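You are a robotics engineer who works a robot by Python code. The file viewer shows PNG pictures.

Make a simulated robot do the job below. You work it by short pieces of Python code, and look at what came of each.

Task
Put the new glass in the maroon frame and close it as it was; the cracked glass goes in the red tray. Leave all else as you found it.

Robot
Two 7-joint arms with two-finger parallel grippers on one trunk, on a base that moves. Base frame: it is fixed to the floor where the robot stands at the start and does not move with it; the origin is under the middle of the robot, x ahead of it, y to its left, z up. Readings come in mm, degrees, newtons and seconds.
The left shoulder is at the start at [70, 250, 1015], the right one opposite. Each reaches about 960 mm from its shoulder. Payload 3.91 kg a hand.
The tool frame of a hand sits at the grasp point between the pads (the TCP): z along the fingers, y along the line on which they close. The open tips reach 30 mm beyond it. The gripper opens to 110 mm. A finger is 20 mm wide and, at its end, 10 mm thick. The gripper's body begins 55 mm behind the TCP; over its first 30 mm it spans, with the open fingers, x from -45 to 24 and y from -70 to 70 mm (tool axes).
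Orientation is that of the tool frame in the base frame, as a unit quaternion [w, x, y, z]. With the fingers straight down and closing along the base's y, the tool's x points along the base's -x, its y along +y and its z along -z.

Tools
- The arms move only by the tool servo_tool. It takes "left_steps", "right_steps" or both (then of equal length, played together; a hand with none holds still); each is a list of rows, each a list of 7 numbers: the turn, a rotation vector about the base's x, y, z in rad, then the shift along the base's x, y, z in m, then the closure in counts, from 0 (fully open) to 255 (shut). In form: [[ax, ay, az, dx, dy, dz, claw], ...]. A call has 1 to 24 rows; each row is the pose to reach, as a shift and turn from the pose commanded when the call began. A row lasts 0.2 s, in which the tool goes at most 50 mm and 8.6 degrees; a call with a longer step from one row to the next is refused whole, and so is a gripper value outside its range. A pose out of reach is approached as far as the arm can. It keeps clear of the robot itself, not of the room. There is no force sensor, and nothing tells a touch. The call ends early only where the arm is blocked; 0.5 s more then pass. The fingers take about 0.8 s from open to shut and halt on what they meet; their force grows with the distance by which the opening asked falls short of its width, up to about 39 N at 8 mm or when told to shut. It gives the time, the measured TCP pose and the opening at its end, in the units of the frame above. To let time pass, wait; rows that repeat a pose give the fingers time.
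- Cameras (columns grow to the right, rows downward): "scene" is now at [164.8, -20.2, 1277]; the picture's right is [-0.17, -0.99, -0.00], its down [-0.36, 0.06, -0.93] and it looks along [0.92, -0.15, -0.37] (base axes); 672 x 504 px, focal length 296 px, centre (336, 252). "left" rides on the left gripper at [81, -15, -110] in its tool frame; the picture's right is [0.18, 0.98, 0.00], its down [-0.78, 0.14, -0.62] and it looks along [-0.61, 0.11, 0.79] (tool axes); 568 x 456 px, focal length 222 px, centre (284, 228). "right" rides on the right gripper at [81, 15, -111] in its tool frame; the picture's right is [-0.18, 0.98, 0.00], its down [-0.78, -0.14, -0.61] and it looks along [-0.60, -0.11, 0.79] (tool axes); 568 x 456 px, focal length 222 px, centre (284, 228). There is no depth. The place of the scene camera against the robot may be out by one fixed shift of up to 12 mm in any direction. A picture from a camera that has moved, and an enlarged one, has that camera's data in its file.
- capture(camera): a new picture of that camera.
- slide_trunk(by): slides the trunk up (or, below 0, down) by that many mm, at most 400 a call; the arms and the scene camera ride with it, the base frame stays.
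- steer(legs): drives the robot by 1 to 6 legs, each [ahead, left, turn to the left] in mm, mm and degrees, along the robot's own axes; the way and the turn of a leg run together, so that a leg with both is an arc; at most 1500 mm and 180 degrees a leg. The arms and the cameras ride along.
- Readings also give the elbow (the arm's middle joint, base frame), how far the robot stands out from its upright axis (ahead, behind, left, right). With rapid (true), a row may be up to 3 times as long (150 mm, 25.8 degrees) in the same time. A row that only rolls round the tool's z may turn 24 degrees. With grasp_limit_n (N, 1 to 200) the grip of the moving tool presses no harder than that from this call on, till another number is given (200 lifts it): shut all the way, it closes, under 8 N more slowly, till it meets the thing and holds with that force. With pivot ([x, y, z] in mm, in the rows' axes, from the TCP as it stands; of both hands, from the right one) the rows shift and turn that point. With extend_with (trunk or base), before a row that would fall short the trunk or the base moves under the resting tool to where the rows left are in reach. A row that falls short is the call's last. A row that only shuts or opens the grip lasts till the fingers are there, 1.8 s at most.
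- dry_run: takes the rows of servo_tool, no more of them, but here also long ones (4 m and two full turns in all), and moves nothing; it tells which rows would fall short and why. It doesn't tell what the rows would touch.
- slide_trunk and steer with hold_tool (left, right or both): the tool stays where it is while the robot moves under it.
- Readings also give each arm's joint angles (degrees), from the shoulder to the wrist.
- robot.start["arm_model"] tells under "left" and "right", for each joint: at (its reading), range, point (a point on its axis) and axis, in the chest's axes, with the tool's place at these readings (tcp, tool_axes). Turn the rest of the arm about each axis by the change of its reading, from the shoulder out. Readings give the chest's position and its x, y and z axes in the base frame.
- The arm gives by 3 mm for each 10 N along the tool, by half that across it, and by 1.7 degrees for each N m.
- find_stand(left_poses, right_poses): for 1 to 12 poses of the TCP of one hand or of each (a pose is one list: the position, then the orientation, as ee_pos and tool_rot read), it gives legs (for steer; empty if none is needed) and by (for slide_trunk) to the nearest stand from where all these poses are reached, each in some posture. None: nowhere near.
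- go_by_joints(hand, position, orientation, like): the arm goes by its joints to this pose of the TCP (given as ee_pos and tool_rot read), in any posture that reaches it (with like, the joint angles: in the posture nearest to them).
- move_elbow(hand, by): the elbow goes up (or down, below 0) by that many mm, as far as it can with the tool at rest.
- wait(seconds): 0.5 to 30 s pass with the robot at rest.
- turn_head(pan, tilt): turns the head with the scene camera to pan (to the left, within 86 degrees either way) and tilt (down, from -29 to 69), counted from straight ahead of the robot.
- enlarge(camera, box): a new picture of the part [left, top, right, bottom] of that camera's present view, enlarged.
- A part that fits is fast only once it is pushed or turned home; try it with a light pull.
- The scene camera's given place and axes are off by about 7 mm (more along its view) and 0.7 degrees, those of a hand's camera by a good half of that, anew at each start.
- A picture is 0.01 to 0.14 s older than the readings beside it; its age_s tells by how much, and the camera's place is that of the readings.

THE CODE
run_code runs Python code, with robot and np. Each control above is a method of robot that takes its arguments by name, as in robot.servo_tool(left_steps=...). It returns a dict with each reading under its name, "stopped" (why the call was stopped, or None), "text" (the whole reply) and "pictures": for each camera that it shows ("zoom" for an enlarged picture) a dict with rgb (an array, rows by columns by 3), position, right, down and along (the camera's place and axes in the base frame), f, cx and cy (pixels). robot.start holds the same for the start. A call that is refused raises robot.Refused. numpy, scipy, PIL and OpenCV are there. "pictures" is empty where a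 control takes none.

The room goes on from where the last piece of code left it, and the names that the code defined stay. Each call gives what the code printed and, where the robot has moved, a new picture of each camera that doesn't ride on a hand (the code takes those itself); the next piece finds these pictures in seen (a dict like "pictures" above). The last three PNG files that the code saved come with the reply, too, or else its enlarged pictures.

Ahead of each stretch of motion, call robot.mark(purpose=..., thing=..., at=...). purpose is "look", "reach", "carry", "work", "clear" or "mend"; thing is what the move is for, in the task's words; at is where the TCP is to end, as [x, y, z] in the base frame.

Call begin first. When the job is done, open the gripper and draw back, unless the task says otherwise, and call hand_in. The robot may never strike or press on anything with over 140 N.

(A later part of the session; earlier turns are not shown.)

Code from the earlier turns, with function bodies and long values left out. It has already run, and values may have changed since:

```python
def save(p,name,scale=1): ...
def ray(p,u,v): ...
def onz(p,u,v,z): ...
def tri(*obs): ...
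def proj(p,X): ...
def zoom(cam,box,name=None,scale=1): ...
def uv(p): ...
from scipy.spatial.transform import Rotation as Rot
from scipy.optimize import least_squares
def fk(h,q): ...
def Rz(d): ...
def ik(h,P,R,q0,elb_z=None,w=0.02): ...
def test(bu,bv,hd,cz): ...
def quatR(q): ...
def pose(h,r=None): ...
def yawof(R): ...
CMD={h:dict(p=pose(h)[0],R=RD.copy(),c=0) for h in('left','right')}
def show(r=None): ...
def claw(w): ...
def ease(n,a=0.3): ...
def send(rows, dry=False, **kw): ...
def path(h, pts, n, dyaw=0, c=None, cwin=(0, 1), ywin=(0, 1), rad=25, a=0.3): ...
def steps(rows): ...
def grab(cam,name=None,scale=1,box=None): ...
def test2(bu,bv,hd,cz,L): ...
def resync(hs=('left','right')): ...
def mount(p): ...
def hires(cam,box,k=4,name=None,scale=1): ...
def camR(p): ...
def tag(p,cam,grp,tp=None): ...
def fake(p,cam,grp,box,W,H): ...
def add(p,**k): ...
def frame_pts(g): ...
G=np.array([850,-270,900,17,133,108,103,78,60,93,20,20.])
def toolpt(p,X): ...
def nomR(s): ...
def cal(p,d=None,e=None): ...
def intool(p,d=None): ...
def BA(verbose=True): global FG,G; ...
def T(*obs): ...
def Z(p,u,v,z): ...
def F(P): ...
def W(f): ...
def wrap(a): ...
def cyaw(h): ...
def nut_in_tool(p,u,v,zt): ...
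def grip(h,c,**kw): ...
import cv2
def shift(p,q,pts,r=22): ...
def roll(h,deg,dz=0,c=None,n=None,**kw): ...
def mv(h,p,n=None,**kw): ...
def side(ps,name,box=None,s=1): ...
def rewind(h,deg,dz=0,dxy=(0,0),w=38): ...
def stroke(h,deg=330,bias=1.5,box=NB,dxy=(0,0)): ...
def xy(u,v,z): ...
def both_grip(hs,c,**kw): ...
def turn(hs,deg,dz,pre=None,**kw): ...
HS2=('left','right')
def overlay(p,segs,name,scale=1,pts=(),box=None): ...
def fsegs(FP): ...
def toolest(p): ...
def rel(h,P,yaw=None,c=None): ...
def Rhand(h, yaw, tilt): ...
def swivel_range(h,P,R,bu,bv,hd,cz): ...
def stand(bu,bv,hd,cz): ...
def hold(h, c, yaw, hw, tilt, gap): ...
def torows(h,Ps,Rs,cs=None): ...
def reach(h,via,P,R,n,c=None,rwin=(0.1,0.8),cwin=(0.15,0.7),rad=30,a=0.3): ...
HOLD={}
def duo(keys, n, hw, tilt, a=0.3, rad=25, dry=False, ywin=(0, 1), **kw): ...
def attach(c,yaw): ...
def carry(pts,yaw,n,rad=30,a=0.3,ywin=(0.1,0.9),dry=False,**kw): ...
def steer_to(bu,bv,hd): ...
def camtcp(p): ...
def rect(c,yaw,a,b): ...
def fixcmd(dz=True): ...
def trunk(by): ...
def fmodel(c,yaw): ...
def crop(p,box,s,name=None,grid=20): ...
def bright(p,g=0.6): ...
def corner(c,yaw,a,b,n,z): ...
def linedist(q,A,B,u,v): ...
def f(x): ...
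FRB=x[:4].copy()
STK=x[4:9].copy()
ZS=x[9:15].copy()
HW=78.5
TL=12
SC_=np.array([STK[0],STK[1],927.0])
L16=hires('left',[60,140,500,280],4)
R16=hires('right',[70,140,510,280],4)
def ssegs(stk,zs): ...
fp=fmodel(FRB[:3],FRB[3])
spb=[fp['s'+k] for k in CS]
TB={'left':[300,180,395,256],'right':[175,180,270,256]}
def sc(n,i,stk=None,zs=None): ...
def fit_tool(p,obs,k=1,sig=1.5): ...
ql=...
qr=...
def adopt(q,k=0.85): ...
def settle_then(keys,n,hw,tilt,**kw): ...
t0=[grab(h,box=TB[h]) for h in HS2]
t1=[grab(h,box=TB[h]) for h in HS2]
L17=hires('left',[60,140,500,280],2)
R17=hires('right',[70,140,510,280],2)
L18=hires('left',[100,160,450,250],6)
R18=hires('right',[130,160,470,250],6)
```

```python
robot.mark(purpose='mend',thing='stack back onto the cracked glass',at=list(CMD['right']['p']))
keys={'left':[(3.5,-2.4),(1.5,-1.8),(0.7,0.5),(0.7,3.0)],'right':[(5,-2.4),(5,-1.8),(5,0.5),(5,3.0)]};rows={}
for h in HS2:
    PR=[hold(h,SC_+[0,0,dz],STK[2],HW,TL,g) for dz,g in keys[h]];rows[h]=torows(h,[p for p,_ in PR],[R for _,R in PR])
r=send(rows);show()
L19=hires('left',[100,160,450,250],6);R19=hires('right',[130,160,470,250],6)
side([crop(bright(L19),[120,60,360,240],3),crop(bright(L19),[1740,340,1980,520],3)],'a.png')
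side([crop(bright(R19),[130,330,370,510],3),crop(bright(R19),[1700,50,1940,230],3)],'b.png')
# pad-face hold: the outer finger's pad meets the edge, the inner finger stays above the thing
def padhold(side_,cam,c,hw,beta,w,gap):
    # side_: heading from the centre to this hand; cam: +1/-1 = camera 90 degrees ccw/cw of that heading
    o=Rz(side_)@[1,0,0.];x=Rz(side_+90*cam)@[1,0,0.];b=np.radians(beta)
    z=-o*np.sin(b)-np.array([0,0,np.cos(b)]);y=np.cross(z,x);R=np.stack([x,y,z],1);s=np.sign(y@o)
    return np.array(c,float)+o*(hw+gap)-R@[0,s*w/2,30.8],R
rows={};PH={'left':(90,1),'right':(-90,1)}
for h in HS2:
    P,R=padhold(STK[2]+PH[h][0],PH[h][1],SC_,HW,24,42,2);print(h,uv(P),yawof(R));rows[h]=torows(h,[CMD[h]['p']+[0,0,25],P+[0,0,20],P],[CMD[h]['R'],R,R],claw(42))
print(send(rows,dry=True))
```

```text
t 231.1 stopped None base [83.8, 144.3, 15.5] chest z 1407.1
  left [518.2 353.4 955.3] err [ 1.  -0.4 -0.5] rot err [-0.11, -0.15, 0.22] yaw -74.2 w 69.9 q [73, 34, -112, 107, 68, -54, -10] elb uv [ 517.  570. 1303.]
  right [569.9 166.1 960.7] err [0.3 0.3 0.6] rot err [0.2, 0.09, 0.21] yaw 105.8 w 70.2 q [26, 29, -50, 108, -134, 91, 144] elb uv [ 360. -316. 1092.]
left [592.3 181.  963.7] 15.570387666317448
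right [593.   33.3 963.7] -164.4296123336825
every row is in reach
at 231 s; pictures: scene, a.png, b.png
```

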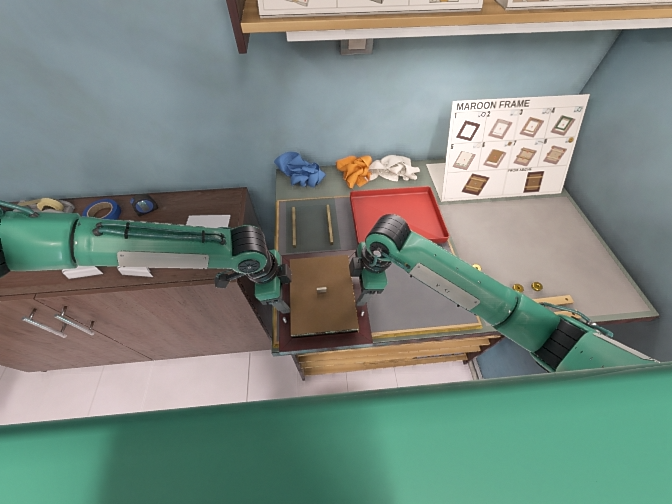

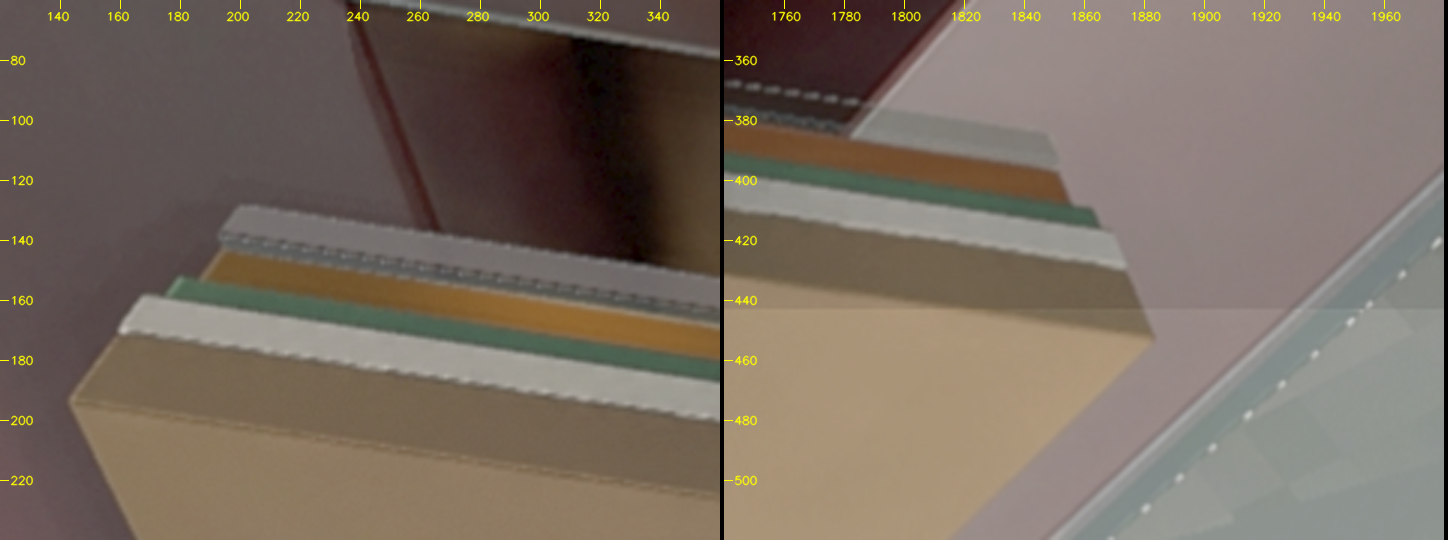

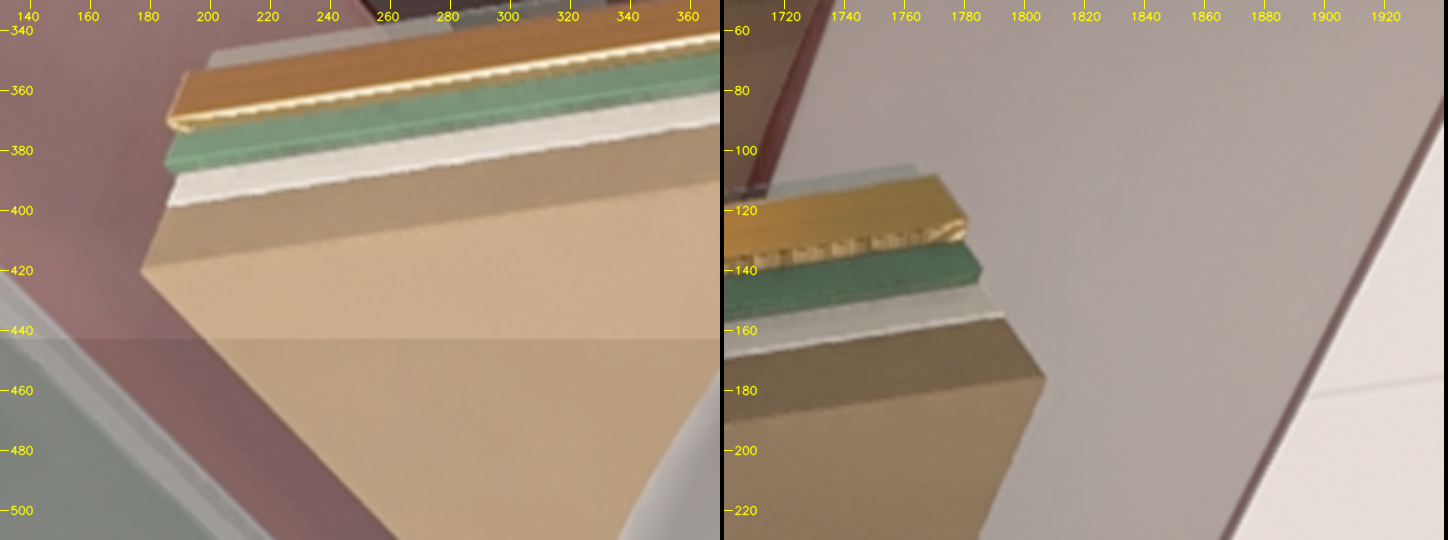

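```python
robot.mark(purpose='mend',thing='stack: square its edges',at=list(hold('right',SC_-[0,0,5],STK[2],HW,0.3,-1)[0]))
keys=[(-1,3.2,8),(-3.5,3.0,4),(-5,2.4,0.3),(-5,1.0,0.3),(-5,-0.2,0.3),(-5,-1.1,0.3)];rows={}
for h in HS2:
    PR=[hold(h,SC_+[0,0,dz],STK[2],HW,t_,g) for dz,g,t_ in keys];rows[h]=torows(h,[p for p,_ in PR],[R for _,R in PR])
print(send(rows,dry=True));r=send(rows);show()
L20=hires('left',[100,160,470,270],6);R20=hires('right',[100,160,470,270],6)
def cc(p,X,w=120,h=90,s=3):
    c=proj(cal(p),X).round().astype(int);H_,W_=p['rgb'].shape[:2];x0=int(np.clip(c[0]-w,0,W_-2*w));y0=int(np.clip(c[1]-h,0,H_-2*h))
    return crop(bright(p),[x0,y0,x0+2*w,y0+2*h],s)
side([cc(L20,sc('NL',2)),cc(L20,sc('FL',2))],'a.png');side([cc(R20,sc('FR',2)),cc(R20,sc('NR',2))],'b.png')
```

```text
every row is in reach
t 232.5 stopped None base [83.7, 144.3, 15.5] chest z 1407.1
  left [520.3 344.2 952.5] err [ 0.4  0.2 -0.2] rot err [0.13, 0.06, -0.04] yaw -74.5 w 69.9 q [75, 27, -114, 104, 68, -65, -4] elb uv [ 543.  528. 1305.]
  right [567.5 172.3 952.6] err [ 0.7 -3.2 -0.1] rot err [0.19, -0.01, -0.04] yaw 105.5 w 70.2 q [30, 25, -56, 105, -141, 100, 148] elb uv [ 386. -286. 1091.]
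at 233 s; pictures: scene, a.png, b.png
```

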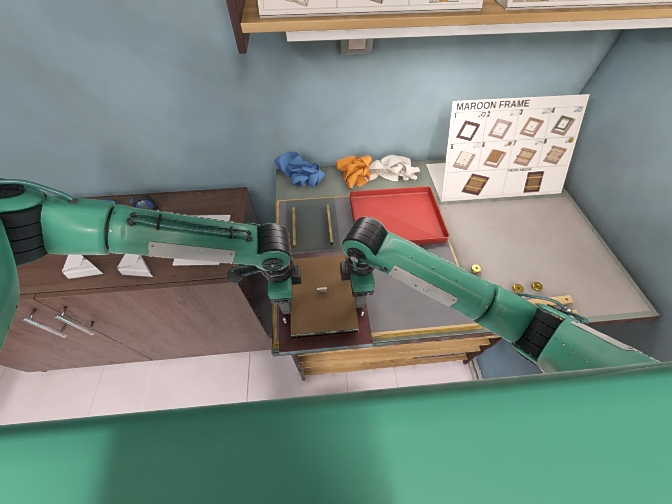

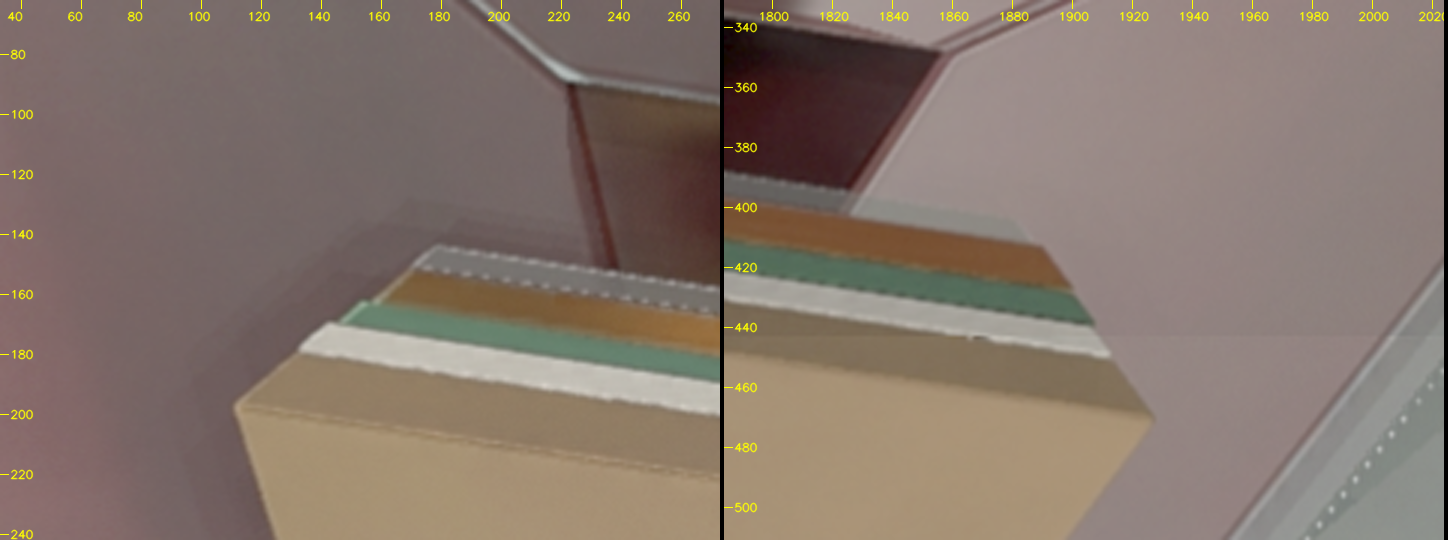

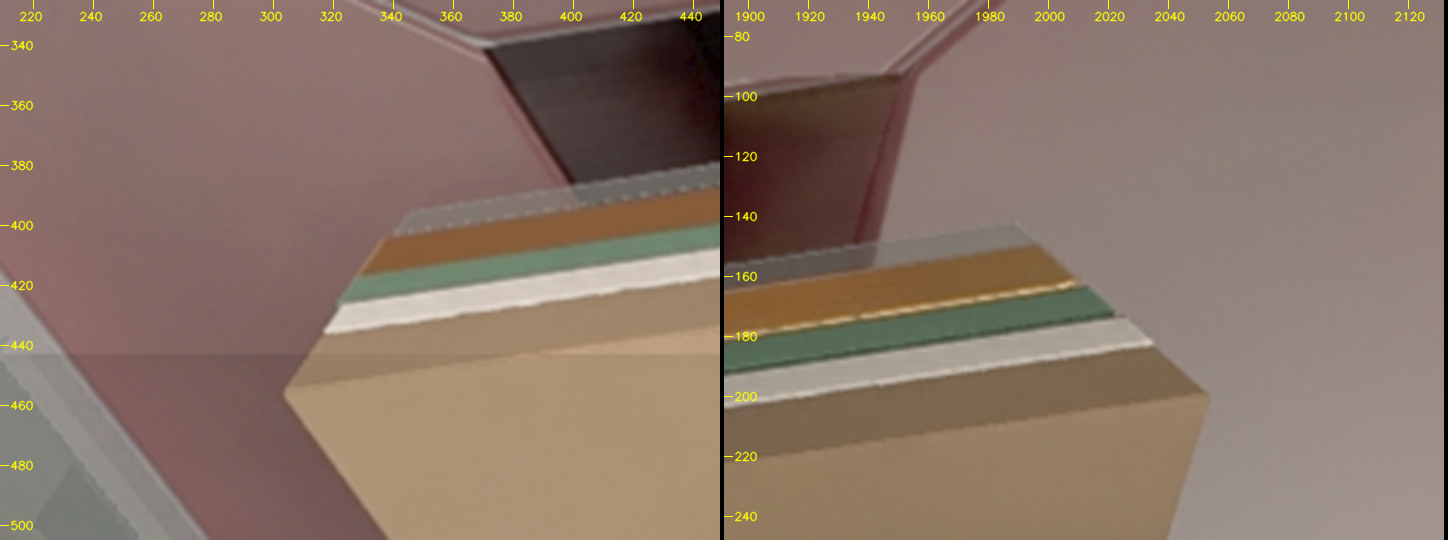

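```python
def fit_stack(views,stk,zs,fpts,free_z=False):
    # views: list of (pic, [(name,u,v) frame points], [(corner,layer,u,v)])
    def f(x):
        s_=stk.copy();s_[:3]=x[:3];r=[x[3]/(3 if free_z else 0.01)]
        for i,(p,fo,so) in enumerate(views):
            e=x[4+6*i:10+6*i];q=cal(p,e=e)
            for n,u,v in fo: r+=list((proj(q,fpts[n])-[u,v])/1.5)
            for n,k,u,v in so: r+=list((proj(q,sc(n,k,s_,zs+x[3]))-[u,v])/1.5)
            r+=list(e/[1,1,1,.2,.2,.2])
        return np.array(r)
    s=least_squares(f,np.r_[stk[:3],0,np.zeros(6*len(views))]);x=s.x;Q=[]
    print('rms',np.sqrt(np.mean(s.fun**2)).round(2),'stack',x[:4].round(2).tolist())
    for i,(p,_,_) in enumerate(views):
        p['E']=x[4+6*i:10+6*i];q=cal(p);Q.append(q)
        if p['cam']!='scene': print(' ',p['cam'],(q['P']-p['cp']).round(2).tolist(),Rot.from_matrix(q['Rt']@p['cR'].T).as_rotvec(degrees=True).round(2).tolist())
    o=stk.copy();o[:3]=x[:3];return o,Q
STK1,Q=fit_stack([(L20,[('iNL',223,89),('iFL',1856,349)],[('NL',0,178,144),('NL',5,111,198),('FL',0,1881,405),('FL',5,1927,470)]),(R20,[('iFR',370,341),('iNR',1953,93)],[('FR',0,346,396),('FR',5,303,457),('NR',0,1990,142),('NR',5,2053,200)])],STK,ZS,fp)
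print(Rz(-STK[2])@np.r_[STK1[:2]-FRB[:2],0],STK1[2]-FRB[3])
STK=STK1;SC_=np.array([STK[0],STK[1],927.2]);BETA=24;PW=42;rows={}
for h in HS2:
    s=1 if h=='left' else -1;P,R=padhold(STK[2]+PH[h][0],PH[h][1],SC_,HW,BETA,PW,1.5);o=Rz(STK[2])@[0,s,0.];p0=CMD[h]['p']
    rows[h]=reach(h,[p0+o*5+[0,0,3],p0+o*5+[0,0,36],P+o*3+[0,0,26]],P,R,17,c=claw(PW),rwin=(0.33,0.74),cwin=(0.3,0.6),rad=10,a=0.2);print(steps(rows[h]))
    for i in range(17):
        Ri=Rot.from_rotvec(rows[h][i,:3]).as_matrix()@CMD[h]['R'];Pi=p0+rows[h][i,3:6]*1000;w=110*(1-rows[h][i,6]/255)
        zs=[(Rz(-STK[2])@(Pi+Ri@[x_,sy*(w/2+t_),30.8]-[STK[0],STK[1],0])) for x_ in(-10,10) for sy in(-1,1) for t_ in(0,10)]
        ins=[z_[2] for z_ in zs if abs(z_[1])<HW+0.5];st=[z_[2] for z_ in zs if abs(abs(z_[0])-62)<8 and abs(abs(z_[1])-95)<8]
        if h=='left': print(i,'lowest over stack',round(min(ins),1) if ins else None,'over stud',round(min(st),1) if st else None)
print(send(rows,dry=True))
```

```text
rms 0.87 stack [543.35, 259.48, 15.64, -0.0]
  left [0.01, 1.12, -0.34] [-0.03, 0.04, -0.07]
  right [0.68, -1.57, -0.78] [0.36, -0.0, 0.04]
[-0.2 -0.1  0. ] 0.06877255632219637
(np.float64(5.5), np.float64(16.6))
0 lowest over stack 922.4 over stud None
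1 lowest over stack None over stud None
2 lowest over stack None over stud None
3 lowest over stack None over stud None
4 lowest over stack None over stud None
5 lowest over stack None over stud None
6 lowest over stack 951.1 over stud None
7 lowest over stack 958.6 over stud None
8 lowest over stack 962.8 over stud None
9 lowest over stack 965.2 over stud None
10 lowest over stack 965.2 over stud None
11 lowest over stack 962.1 over stud None
12 lowest over stack 956.7 over stud None
13 lowest over stack 951.4 over stud None
14 lowest over stack 947.5 over stud None
15 lowest over stack 945.1 over stud None
16 lowest over stack 944.3 over stud None
(np.float64(5.4), np.float64(16.6))
every row is in reach
at 233 s; pictures: scene
```

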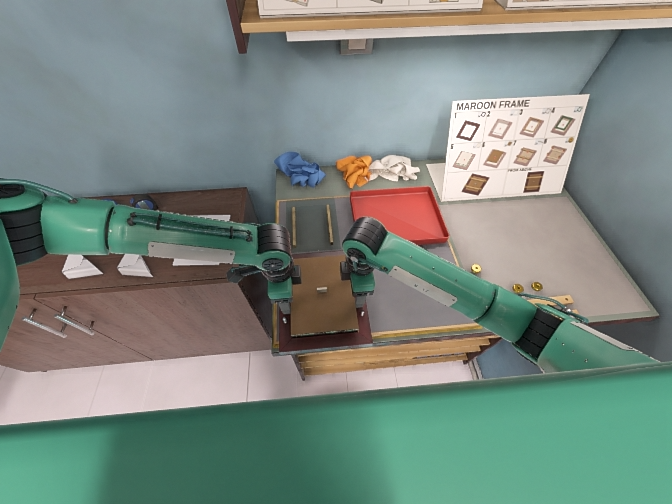

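```python
robot.mark(purpose='mend',thing='stack of spacer, mat, print and back: hold by the pads',at=list(P))
r=send(rows,rapid=True);show();HOLD.clear()
L21=hires('left',[0,0,568,290],3);R21=hires('right',[0,0,568,290],3)
overlay(L21,fsegs(fp)+ssegs(STK,ZS[[0,5]]),'a.png',0.9,spb);overlay(R21,fsegs(fp)+ssegs(STK,ZS[[0,5]]),'b.png',0.9,spb)
S21=hires('scene',[250,225,400,360],6,'c.png')
```

```text
t 236.2 stopped None base [83.8, 144.3, 15.5] chest z 1407.3
  left [524.5 329.6 964.7] err [ 0.9 -0.5  0.8] rot err [-0.0, 0.18, -0.42] yaw 15.2 w 42.4 q [62, 38, -98, 107, 68, -51, 71] elb uv [ 480.  594. 1254.]
  right [563.7 187.3 964.7] err [ 0.6 -1.6  0.8] rot err [0.06, 0.41, 0.18] yaw -164.2 w 42.4 q [37, 36, -65, 107, -119, 70, 58] elb uv [ 395. -357. 1144.]
at 236 s; pictures: scene, a.png, b.png, c.png
```

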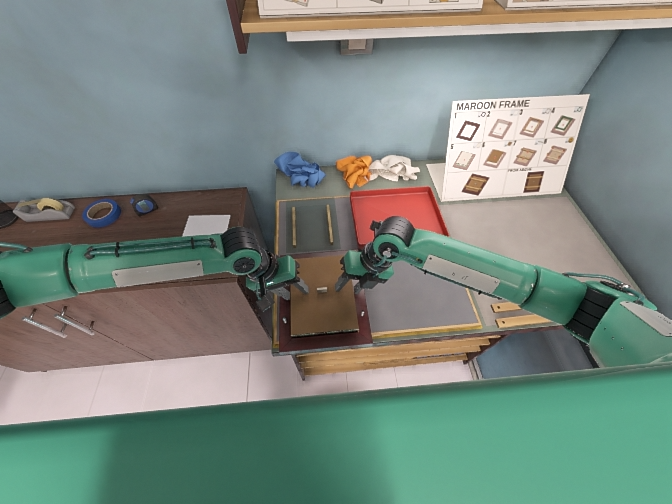

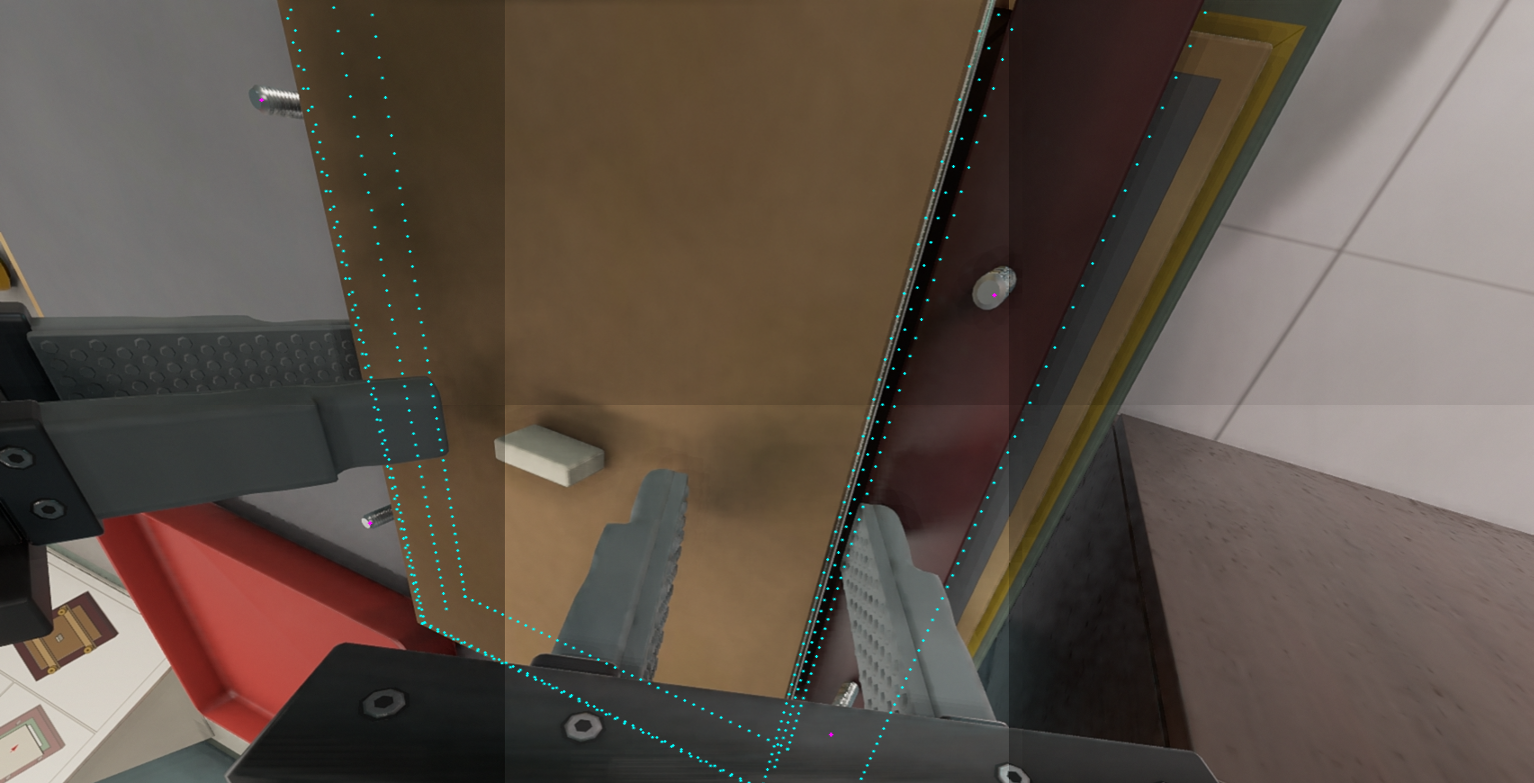

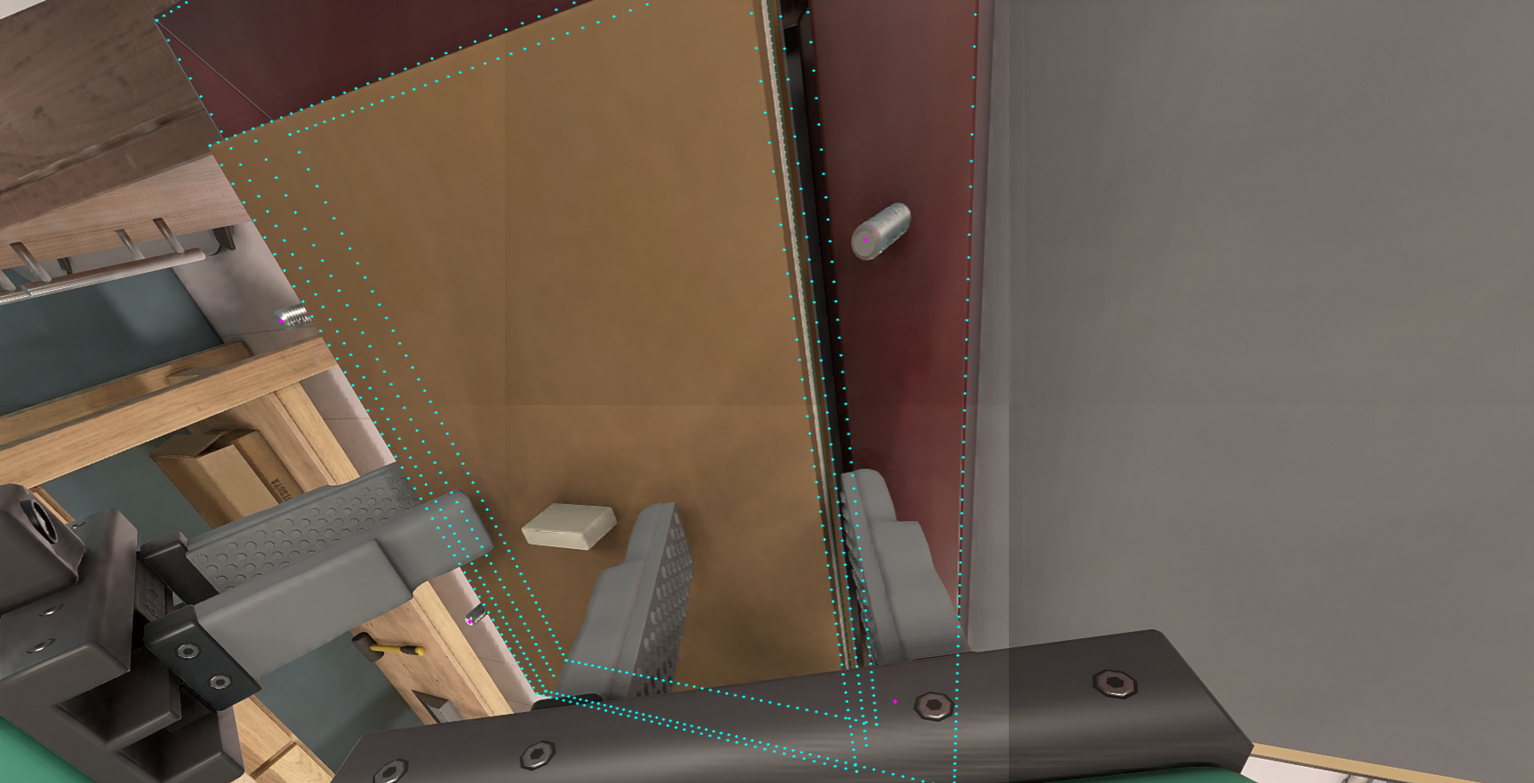

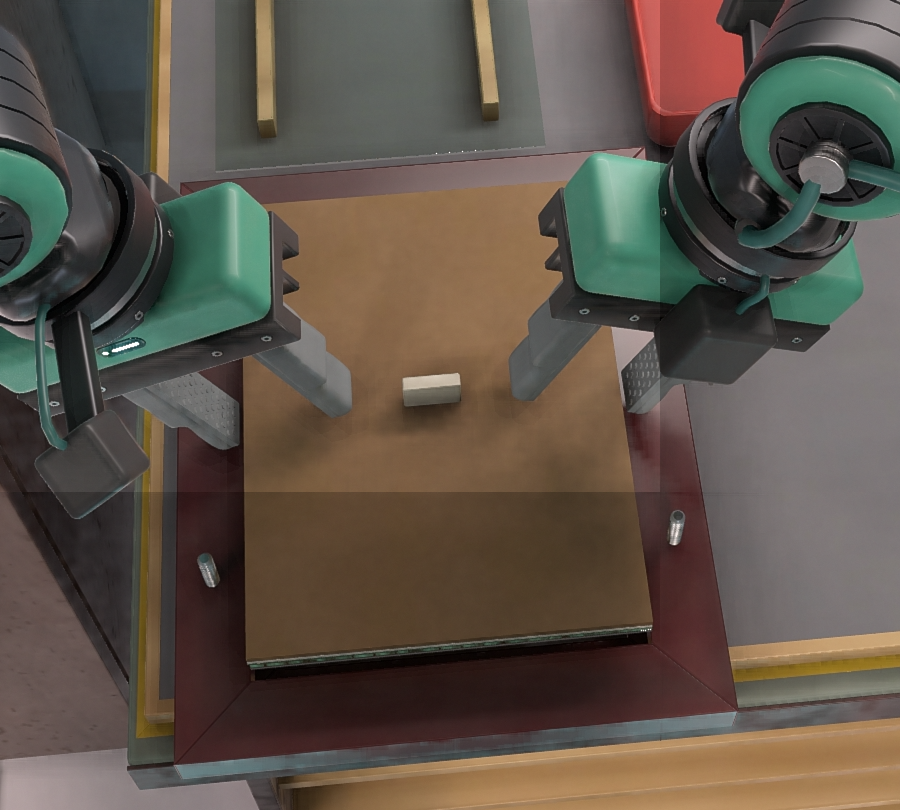

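```python
def crops(p,pts,name,w=30,s=5):
    out=[]
    for X in pts:
        c=proj(cal(p),X).round().astype(int);H_,W_=p['rgb'].shape[:2];x0=int(np.clip(c[0]-w,0,W_-2*w));y0=int(np.clip(c[1]-w,0,H_-2*w))
        im=crop(bright(p,0.7),[x0,y0,x0+2*w,y0+2*w],s,grid=10)['rgb'];u=(proj(cal(p),X)-[x0,y0])*s
        cv2.drawMarker(im,(int(u[0]),int(u[1])),(255,0,255),cv2.MARKER_CROSS,9,1);out.append({'rgb':im});print(proj(cal(p),X).round(1),end=' ')
    print();side(out,name)
crops(L21,[fp['sNL'],fp['sNR'],fp['sFR'],sc('FR',5),fp['sNL']-[0,0,G[10]]],'a.png')
crops(R21,[fp['sFR'],fp['sFL'],fp['sNL'],sc('FL',5),fp['oFL']],'b.png')
tl=grab('left',box=[275,165,370,241]);tr=grab('right',box=[275,155,370,231]);side([bright(tl),bright(tr)],'c.png',s=1.4)
```

```text
[1105.  328.] [290.7 111.2] [411.3 581.4] [469.4 692.9] [1118.5  316. ] 
[961.4 266.5] [312.5 356.4] [522.2 690.7] [233.4 161.6] [174.2  22.4]
at 236 s; pictures: a.png, b.png, c.png
```

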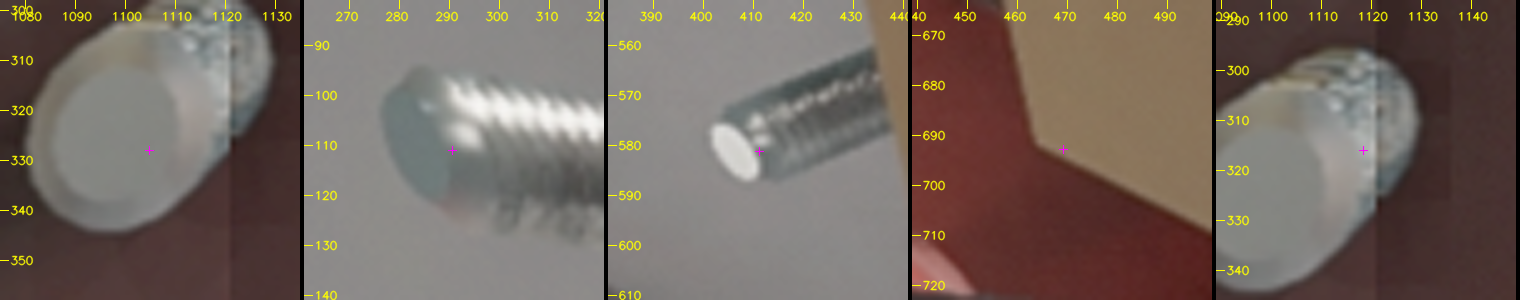

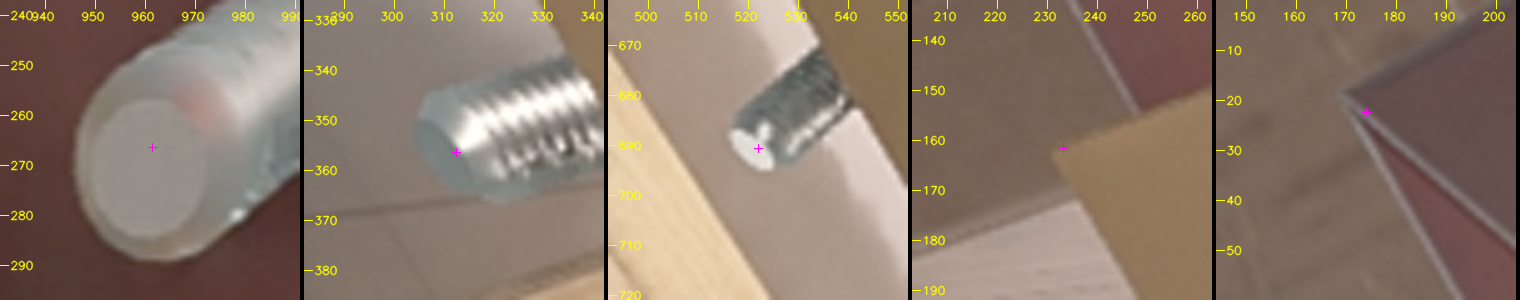

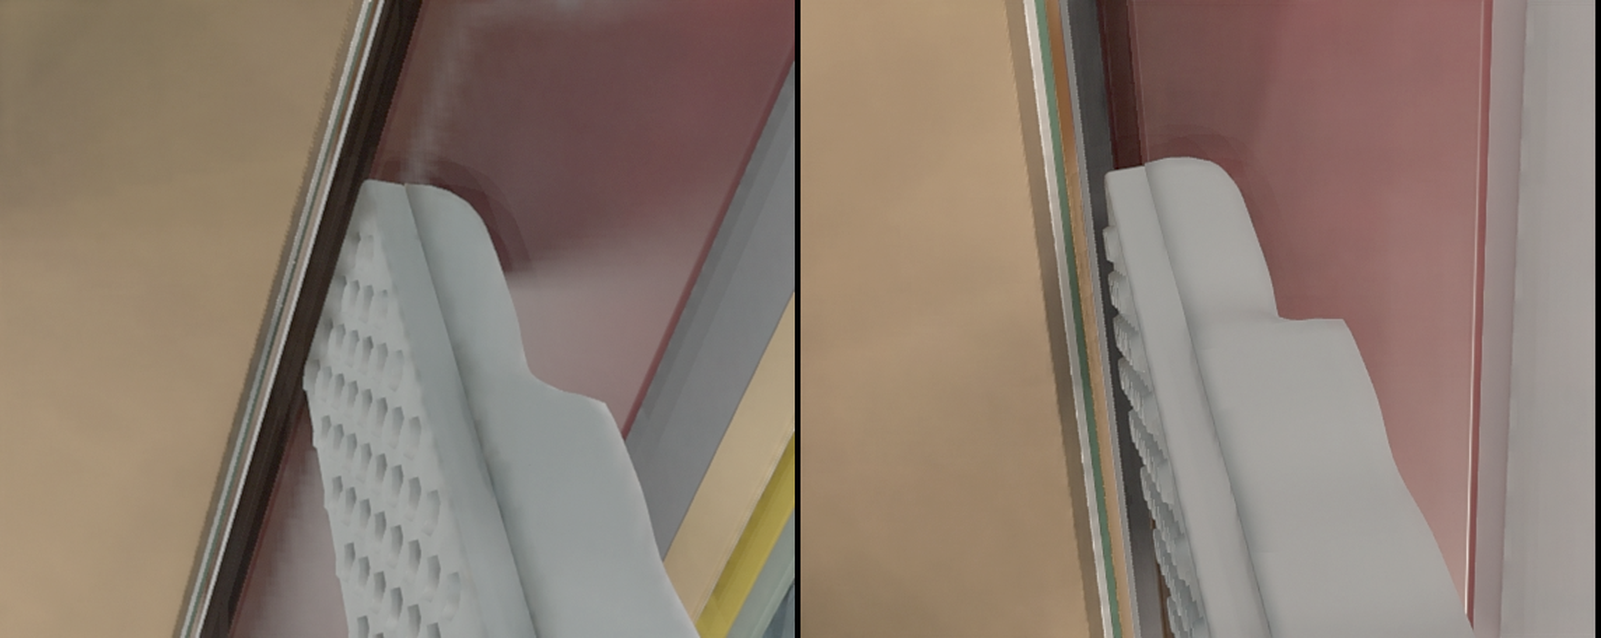

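```python
ql=fit_tool(L21,[(fp['sNL'],1098,325),(fp['sNR'],283.3,110),(fp['sFR'],406.5,581.3),(sc('FR',5),464,692.3),(fp['sNL']-[0,0,G[10]],1113.5,312)],sig=1)
qr=fit_tool(R21,[(fp['sFR'],960.3,270.5),(fp['sFL'],310.3,357),(fp['sNL'],521,690.7),(sc('FL',5),231,162),(fp['oFL'],169.5,19)],sig=1)
for q in(ql,qr):
    for x_ in(-10,10): print((Rz(-STK[2])@(q['P']+q['Rt']@[x_,q['w']/2,30.8]-[STK[0],STK[1],0])).round(2).tolist())
```

```text
left true-cmd [0.55, 1.15, -0.48] [-0.0, 0.19, -0.35] max res px 1.2
right true-cmd [0.87, -0.47, -0.1] [-0.06, 0.46, 0.33] max res px 1.3
[10.76, 81.11, 926.61]
[-9.24, 81.23, 926.67]
[-9.54, -80.89, 927.09]
[10.46, -80.77, 926.93]
at 236 s; pictures: none, as the robot has not moved
```

```python
adopt(ql);adopt(qr)
PAD={}
def padmove(keys,n,a=0.3,rad=25,ywin=(0,1),dry=False,**kw):
    c0,y0,g0=PAD['c'],PAD['yaw'],PAD['gap'];CMD['tmp']=dict(p=c0,c=0)
    X=path('tmp',[k[0] for k in keys],n,rad=rad,a=a)[:,3:6]*1000+c0;del CMD['tmp']
    s=ease(n,a);ys=y0+(keys[-1][1]-y0)*np.clip((s-ywin[0])/(ywin[1]-ywin[0]),0,1);gs=g0+(keys[-1][2]-g0)*s;rows={}
    for h in HS2:
        PR=[padhold(ys[i]+PAD['ph'][h][0],PAD['ph'][h][1],X[i],PAD['hw'],PAD['beta'],PAD['w'],gs[i]) for i in range(n)];rows[h]=torows(h,[p for p,_ in PR],[R for _,R in PR])
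    if dry: return [steps(rows[h]) for h in HS2],send(rows,dry=True)
    r=send(rows,**kw);PAD.update(c=X[-1],yaw=ys[-1],gap=gs[-1]);return r
SC_=np.array([STK[0],STK[1],927.3])
PAD.update(c=SC_,yaw=STK[2],gap=2.3,ph=PH,hw=HW,beta=BETA,w=42.4)
padmove([(SC_,STK[2],-2.6)],5);show()
PB={'left':[275,165,370,241],'right':[275,155,370,231]}
side([bright(grab(h,box=PB[h])) for h in HS2],'a.png',s=1.4)
robot.mark(purpose='carry',thing='stack of spacer, mat, print and back onto the new glass',at=list(CMD['right']['p']+[0,0,5]))
padmove([(SC_+[0,0,5],STK[2],-2.6)],3);show()
side([bright(grab(h,box=PB[h])) for h in HS2],'b.png',s=1.4)
s=grab('scene','c.png',box=[283,305,367,350])
```

```text
t 237.6 stopped None base [83.8, 144.3, 15.5] chest z 1407.3
  left [524.3 327.5 964.2] err [-0.4  1.5  0.1] rot err [0.42, 0.36, 0.15] yaw 15.8 w 43.2 q [62, 38, -97, 107, 68, -52, 73] elb uv [ 487.  590. 1251.]
  right [563.  189.5 964.7] err [ 1.  -3.5  0.6] rot err [-0.37, 0.08, -0.22] yaw -164.6 w 43.1 q [37, 36, -66, 107, -120, 71, 59] elb uv [ 398. -357. 1145.]
t 238.6 stopped None base [83.8, 144.3, 15.5] chest z 1406.6
  left [524.7 327.5 969.3] err [-0.   1.5  0.2] rot err [0.42, 0.36, 0.15] yaw 15.8 w 43.2 q [63, 38, -98, 108, 68, -52, 73] elb uv [ 485.  591. 1256.]
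  right [560.9 190.6 968.9] err [-1.1 -2.4 -0.2] rot err [-0.37, 0.08, -0.22] yaw -164.6 w 43.1 q [37, 36, -65, 108, -120, 71, 59] elb uv [ 398. -357. 1143.]
at 239 s; pictures: scene, a.png, b.png, c.png
```

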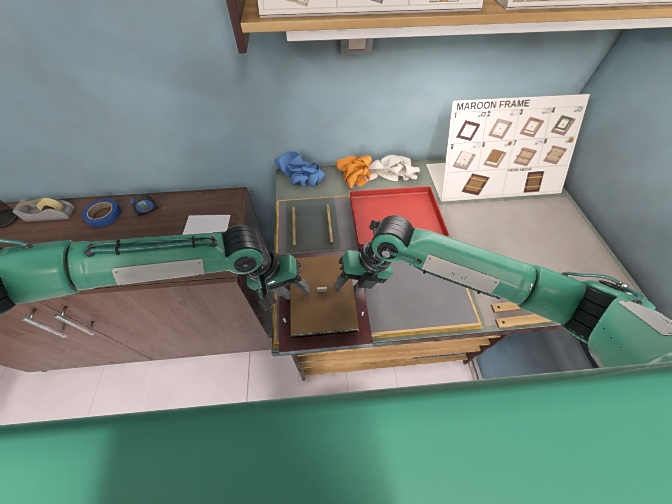

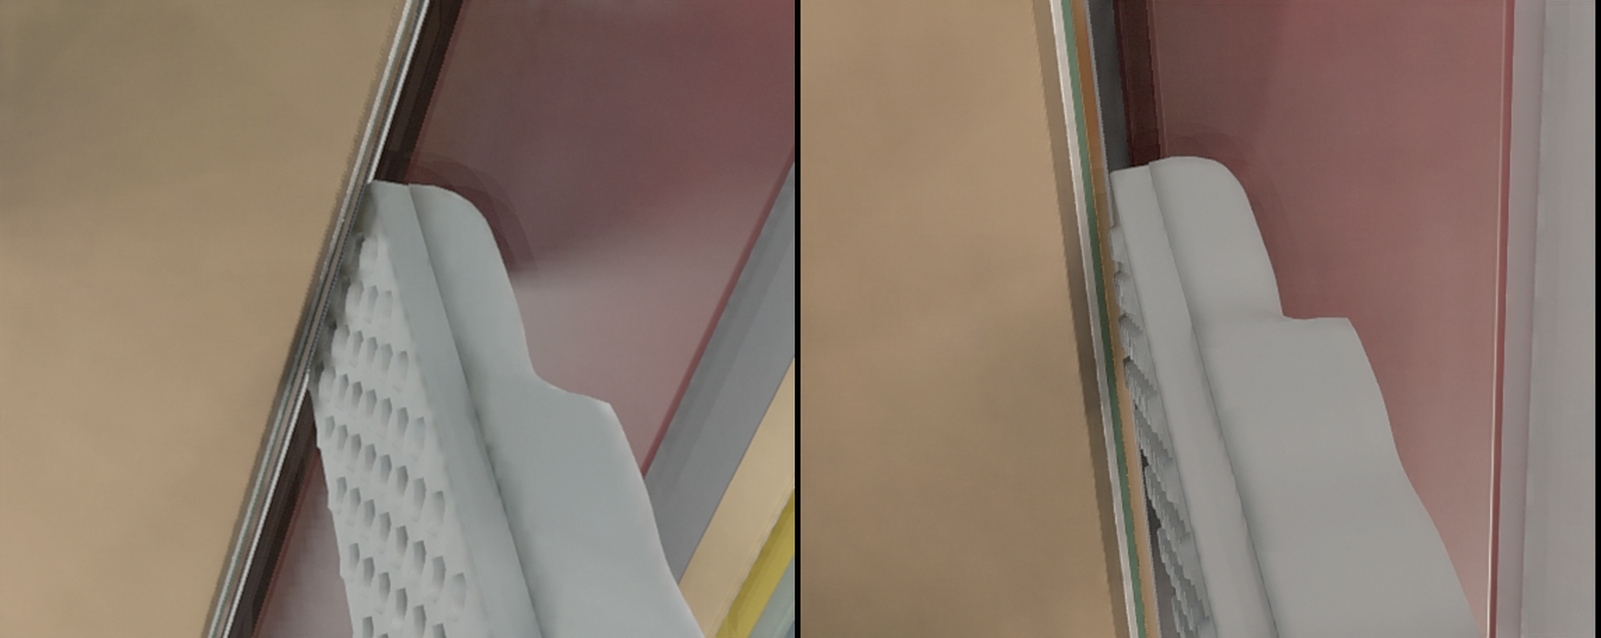

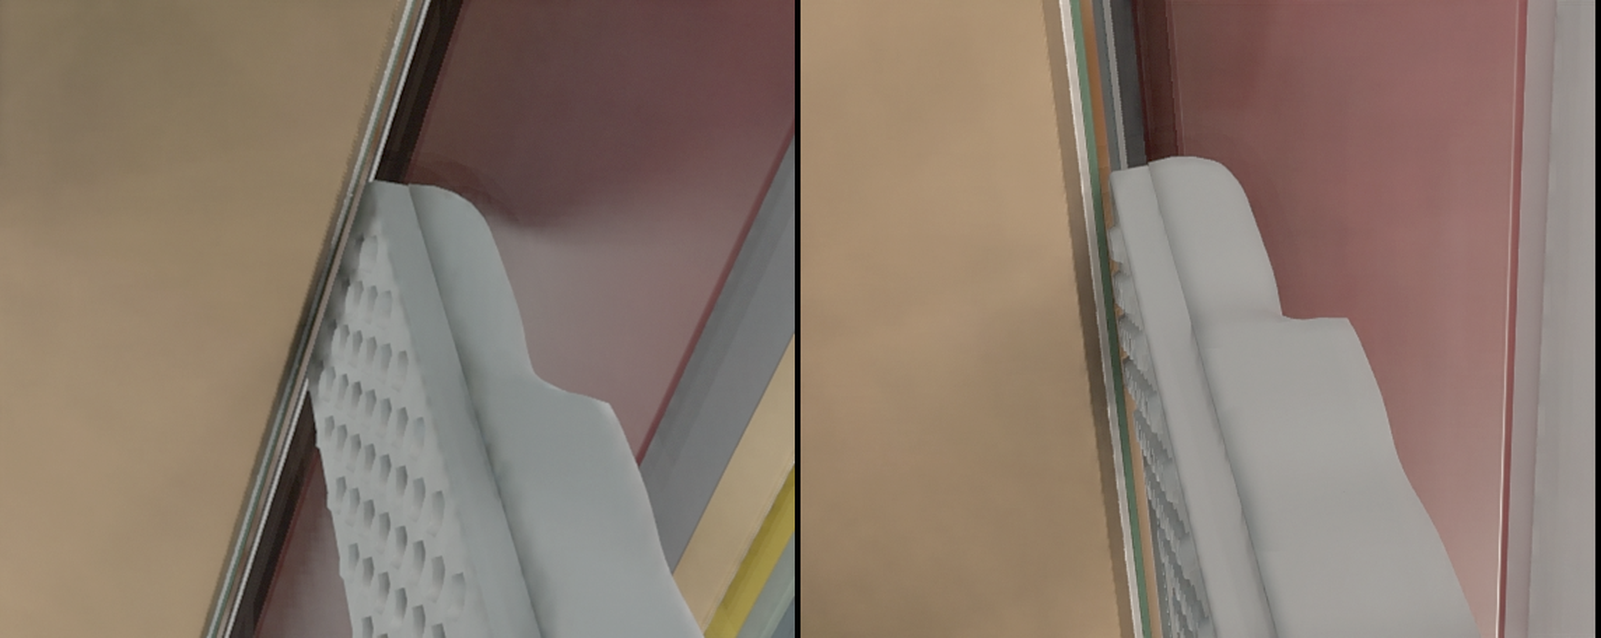

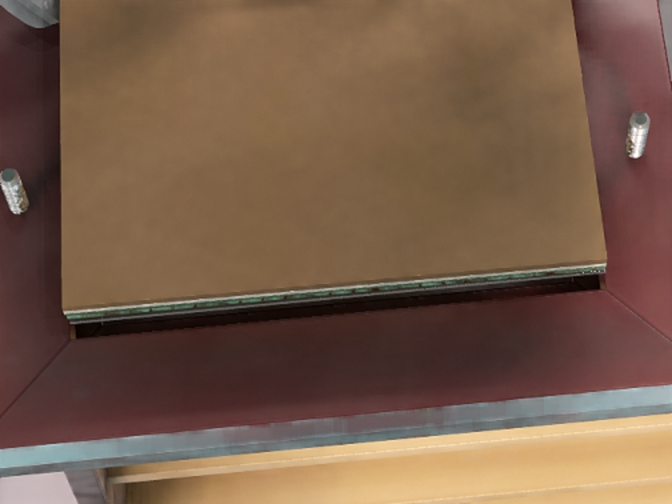

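```python
a=grab('left',box=[310,0,405,76]);b=grab('right',box=[245,0,340,76])
side([crop(bright(a,0.5),[200,0,420,220],3),crop(bright(b,0.6),[150,0,370,220],3)],'a.png')
s=grab('scene',box=[270,290,382,374]);side([crop(bright(s),[110,245,210,305],7),crop(bright(s),[470,205,570,265],7)],'b.png')
```

```text
at 239 s; pictures: a.png, b.png
```

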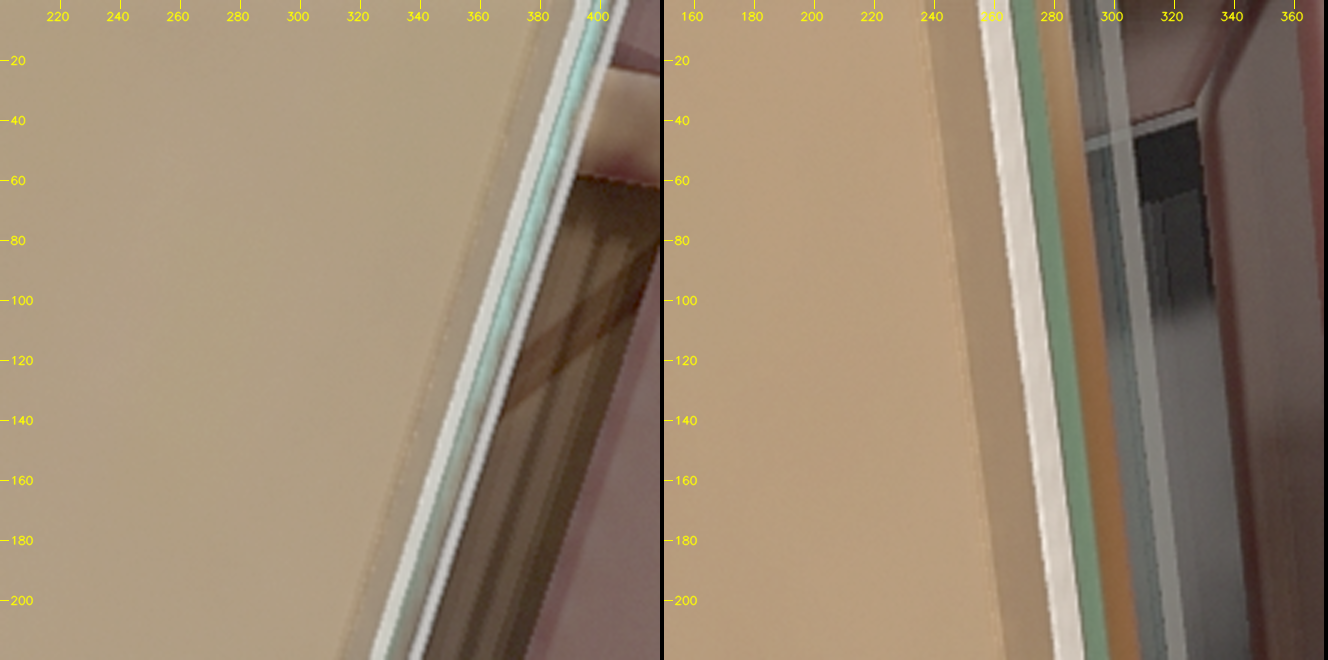

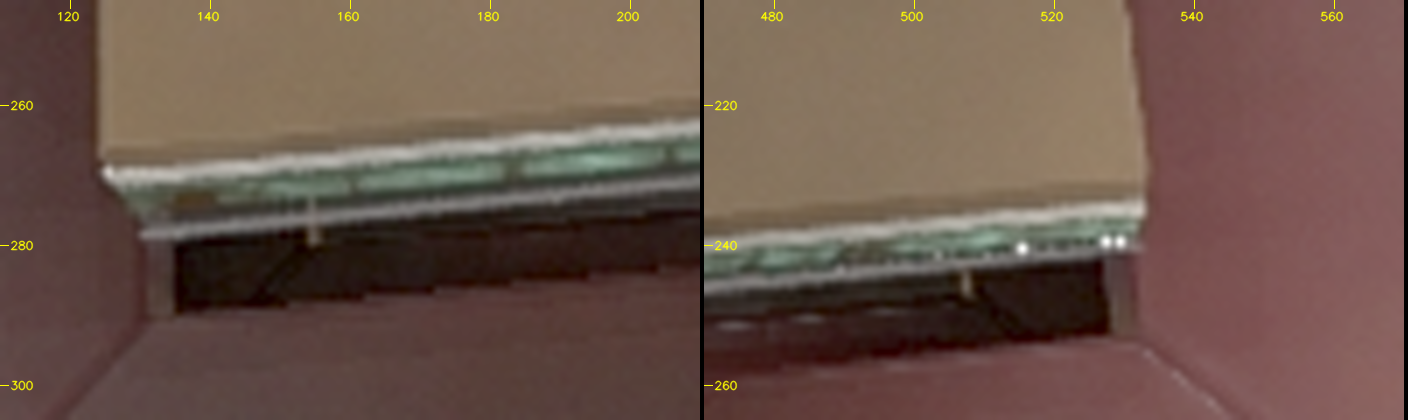

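```python
padmove([(SC_+[0,0,14],STK[2],-2.6)],3);show()
L22=hires('left',[0,0,568,290],3);R22=hires('right',[0,0,568,290],3);S22=hires('scene',[250,225,400,360],6)
Z14=ZS+14
overlay(S22,fsegs(fp)+ssegs(STK,Z14[[1,5]]),'a.png',1.4,spb);overlay(R22,ssegs(STK,Z14[[1,5]]),'b.png',0.9,spb);overlay(L22,ssegs(STK,Z14[[1,5]]),'c.png',0.9,spb)
```

```text
t 239.5 stopped None base [83.8, 144.3, 15.5] chest z 1406.6
  left [524.3 326.5 978.3] err [-0.4  0.5  0.2] rot err [0.53, 0.38, 0.16] yaw 15.8 w 43.2 q [64, 38, -98, 109, 68, -52, 74] elb uv [ 486.  590. 1265.]
  right [562.3 191.2 978.7] err [ 0.3 -1.8  0.6] rot err [-0.46, -0.07, -0.13] yaw -164.5 w 43.1 q [38, 36, -65, 108, -120, 72, 60] elb uv [ 401. -356. 1151.]
at 240 s; pictures: scene, a.png, b.png, c.png
```

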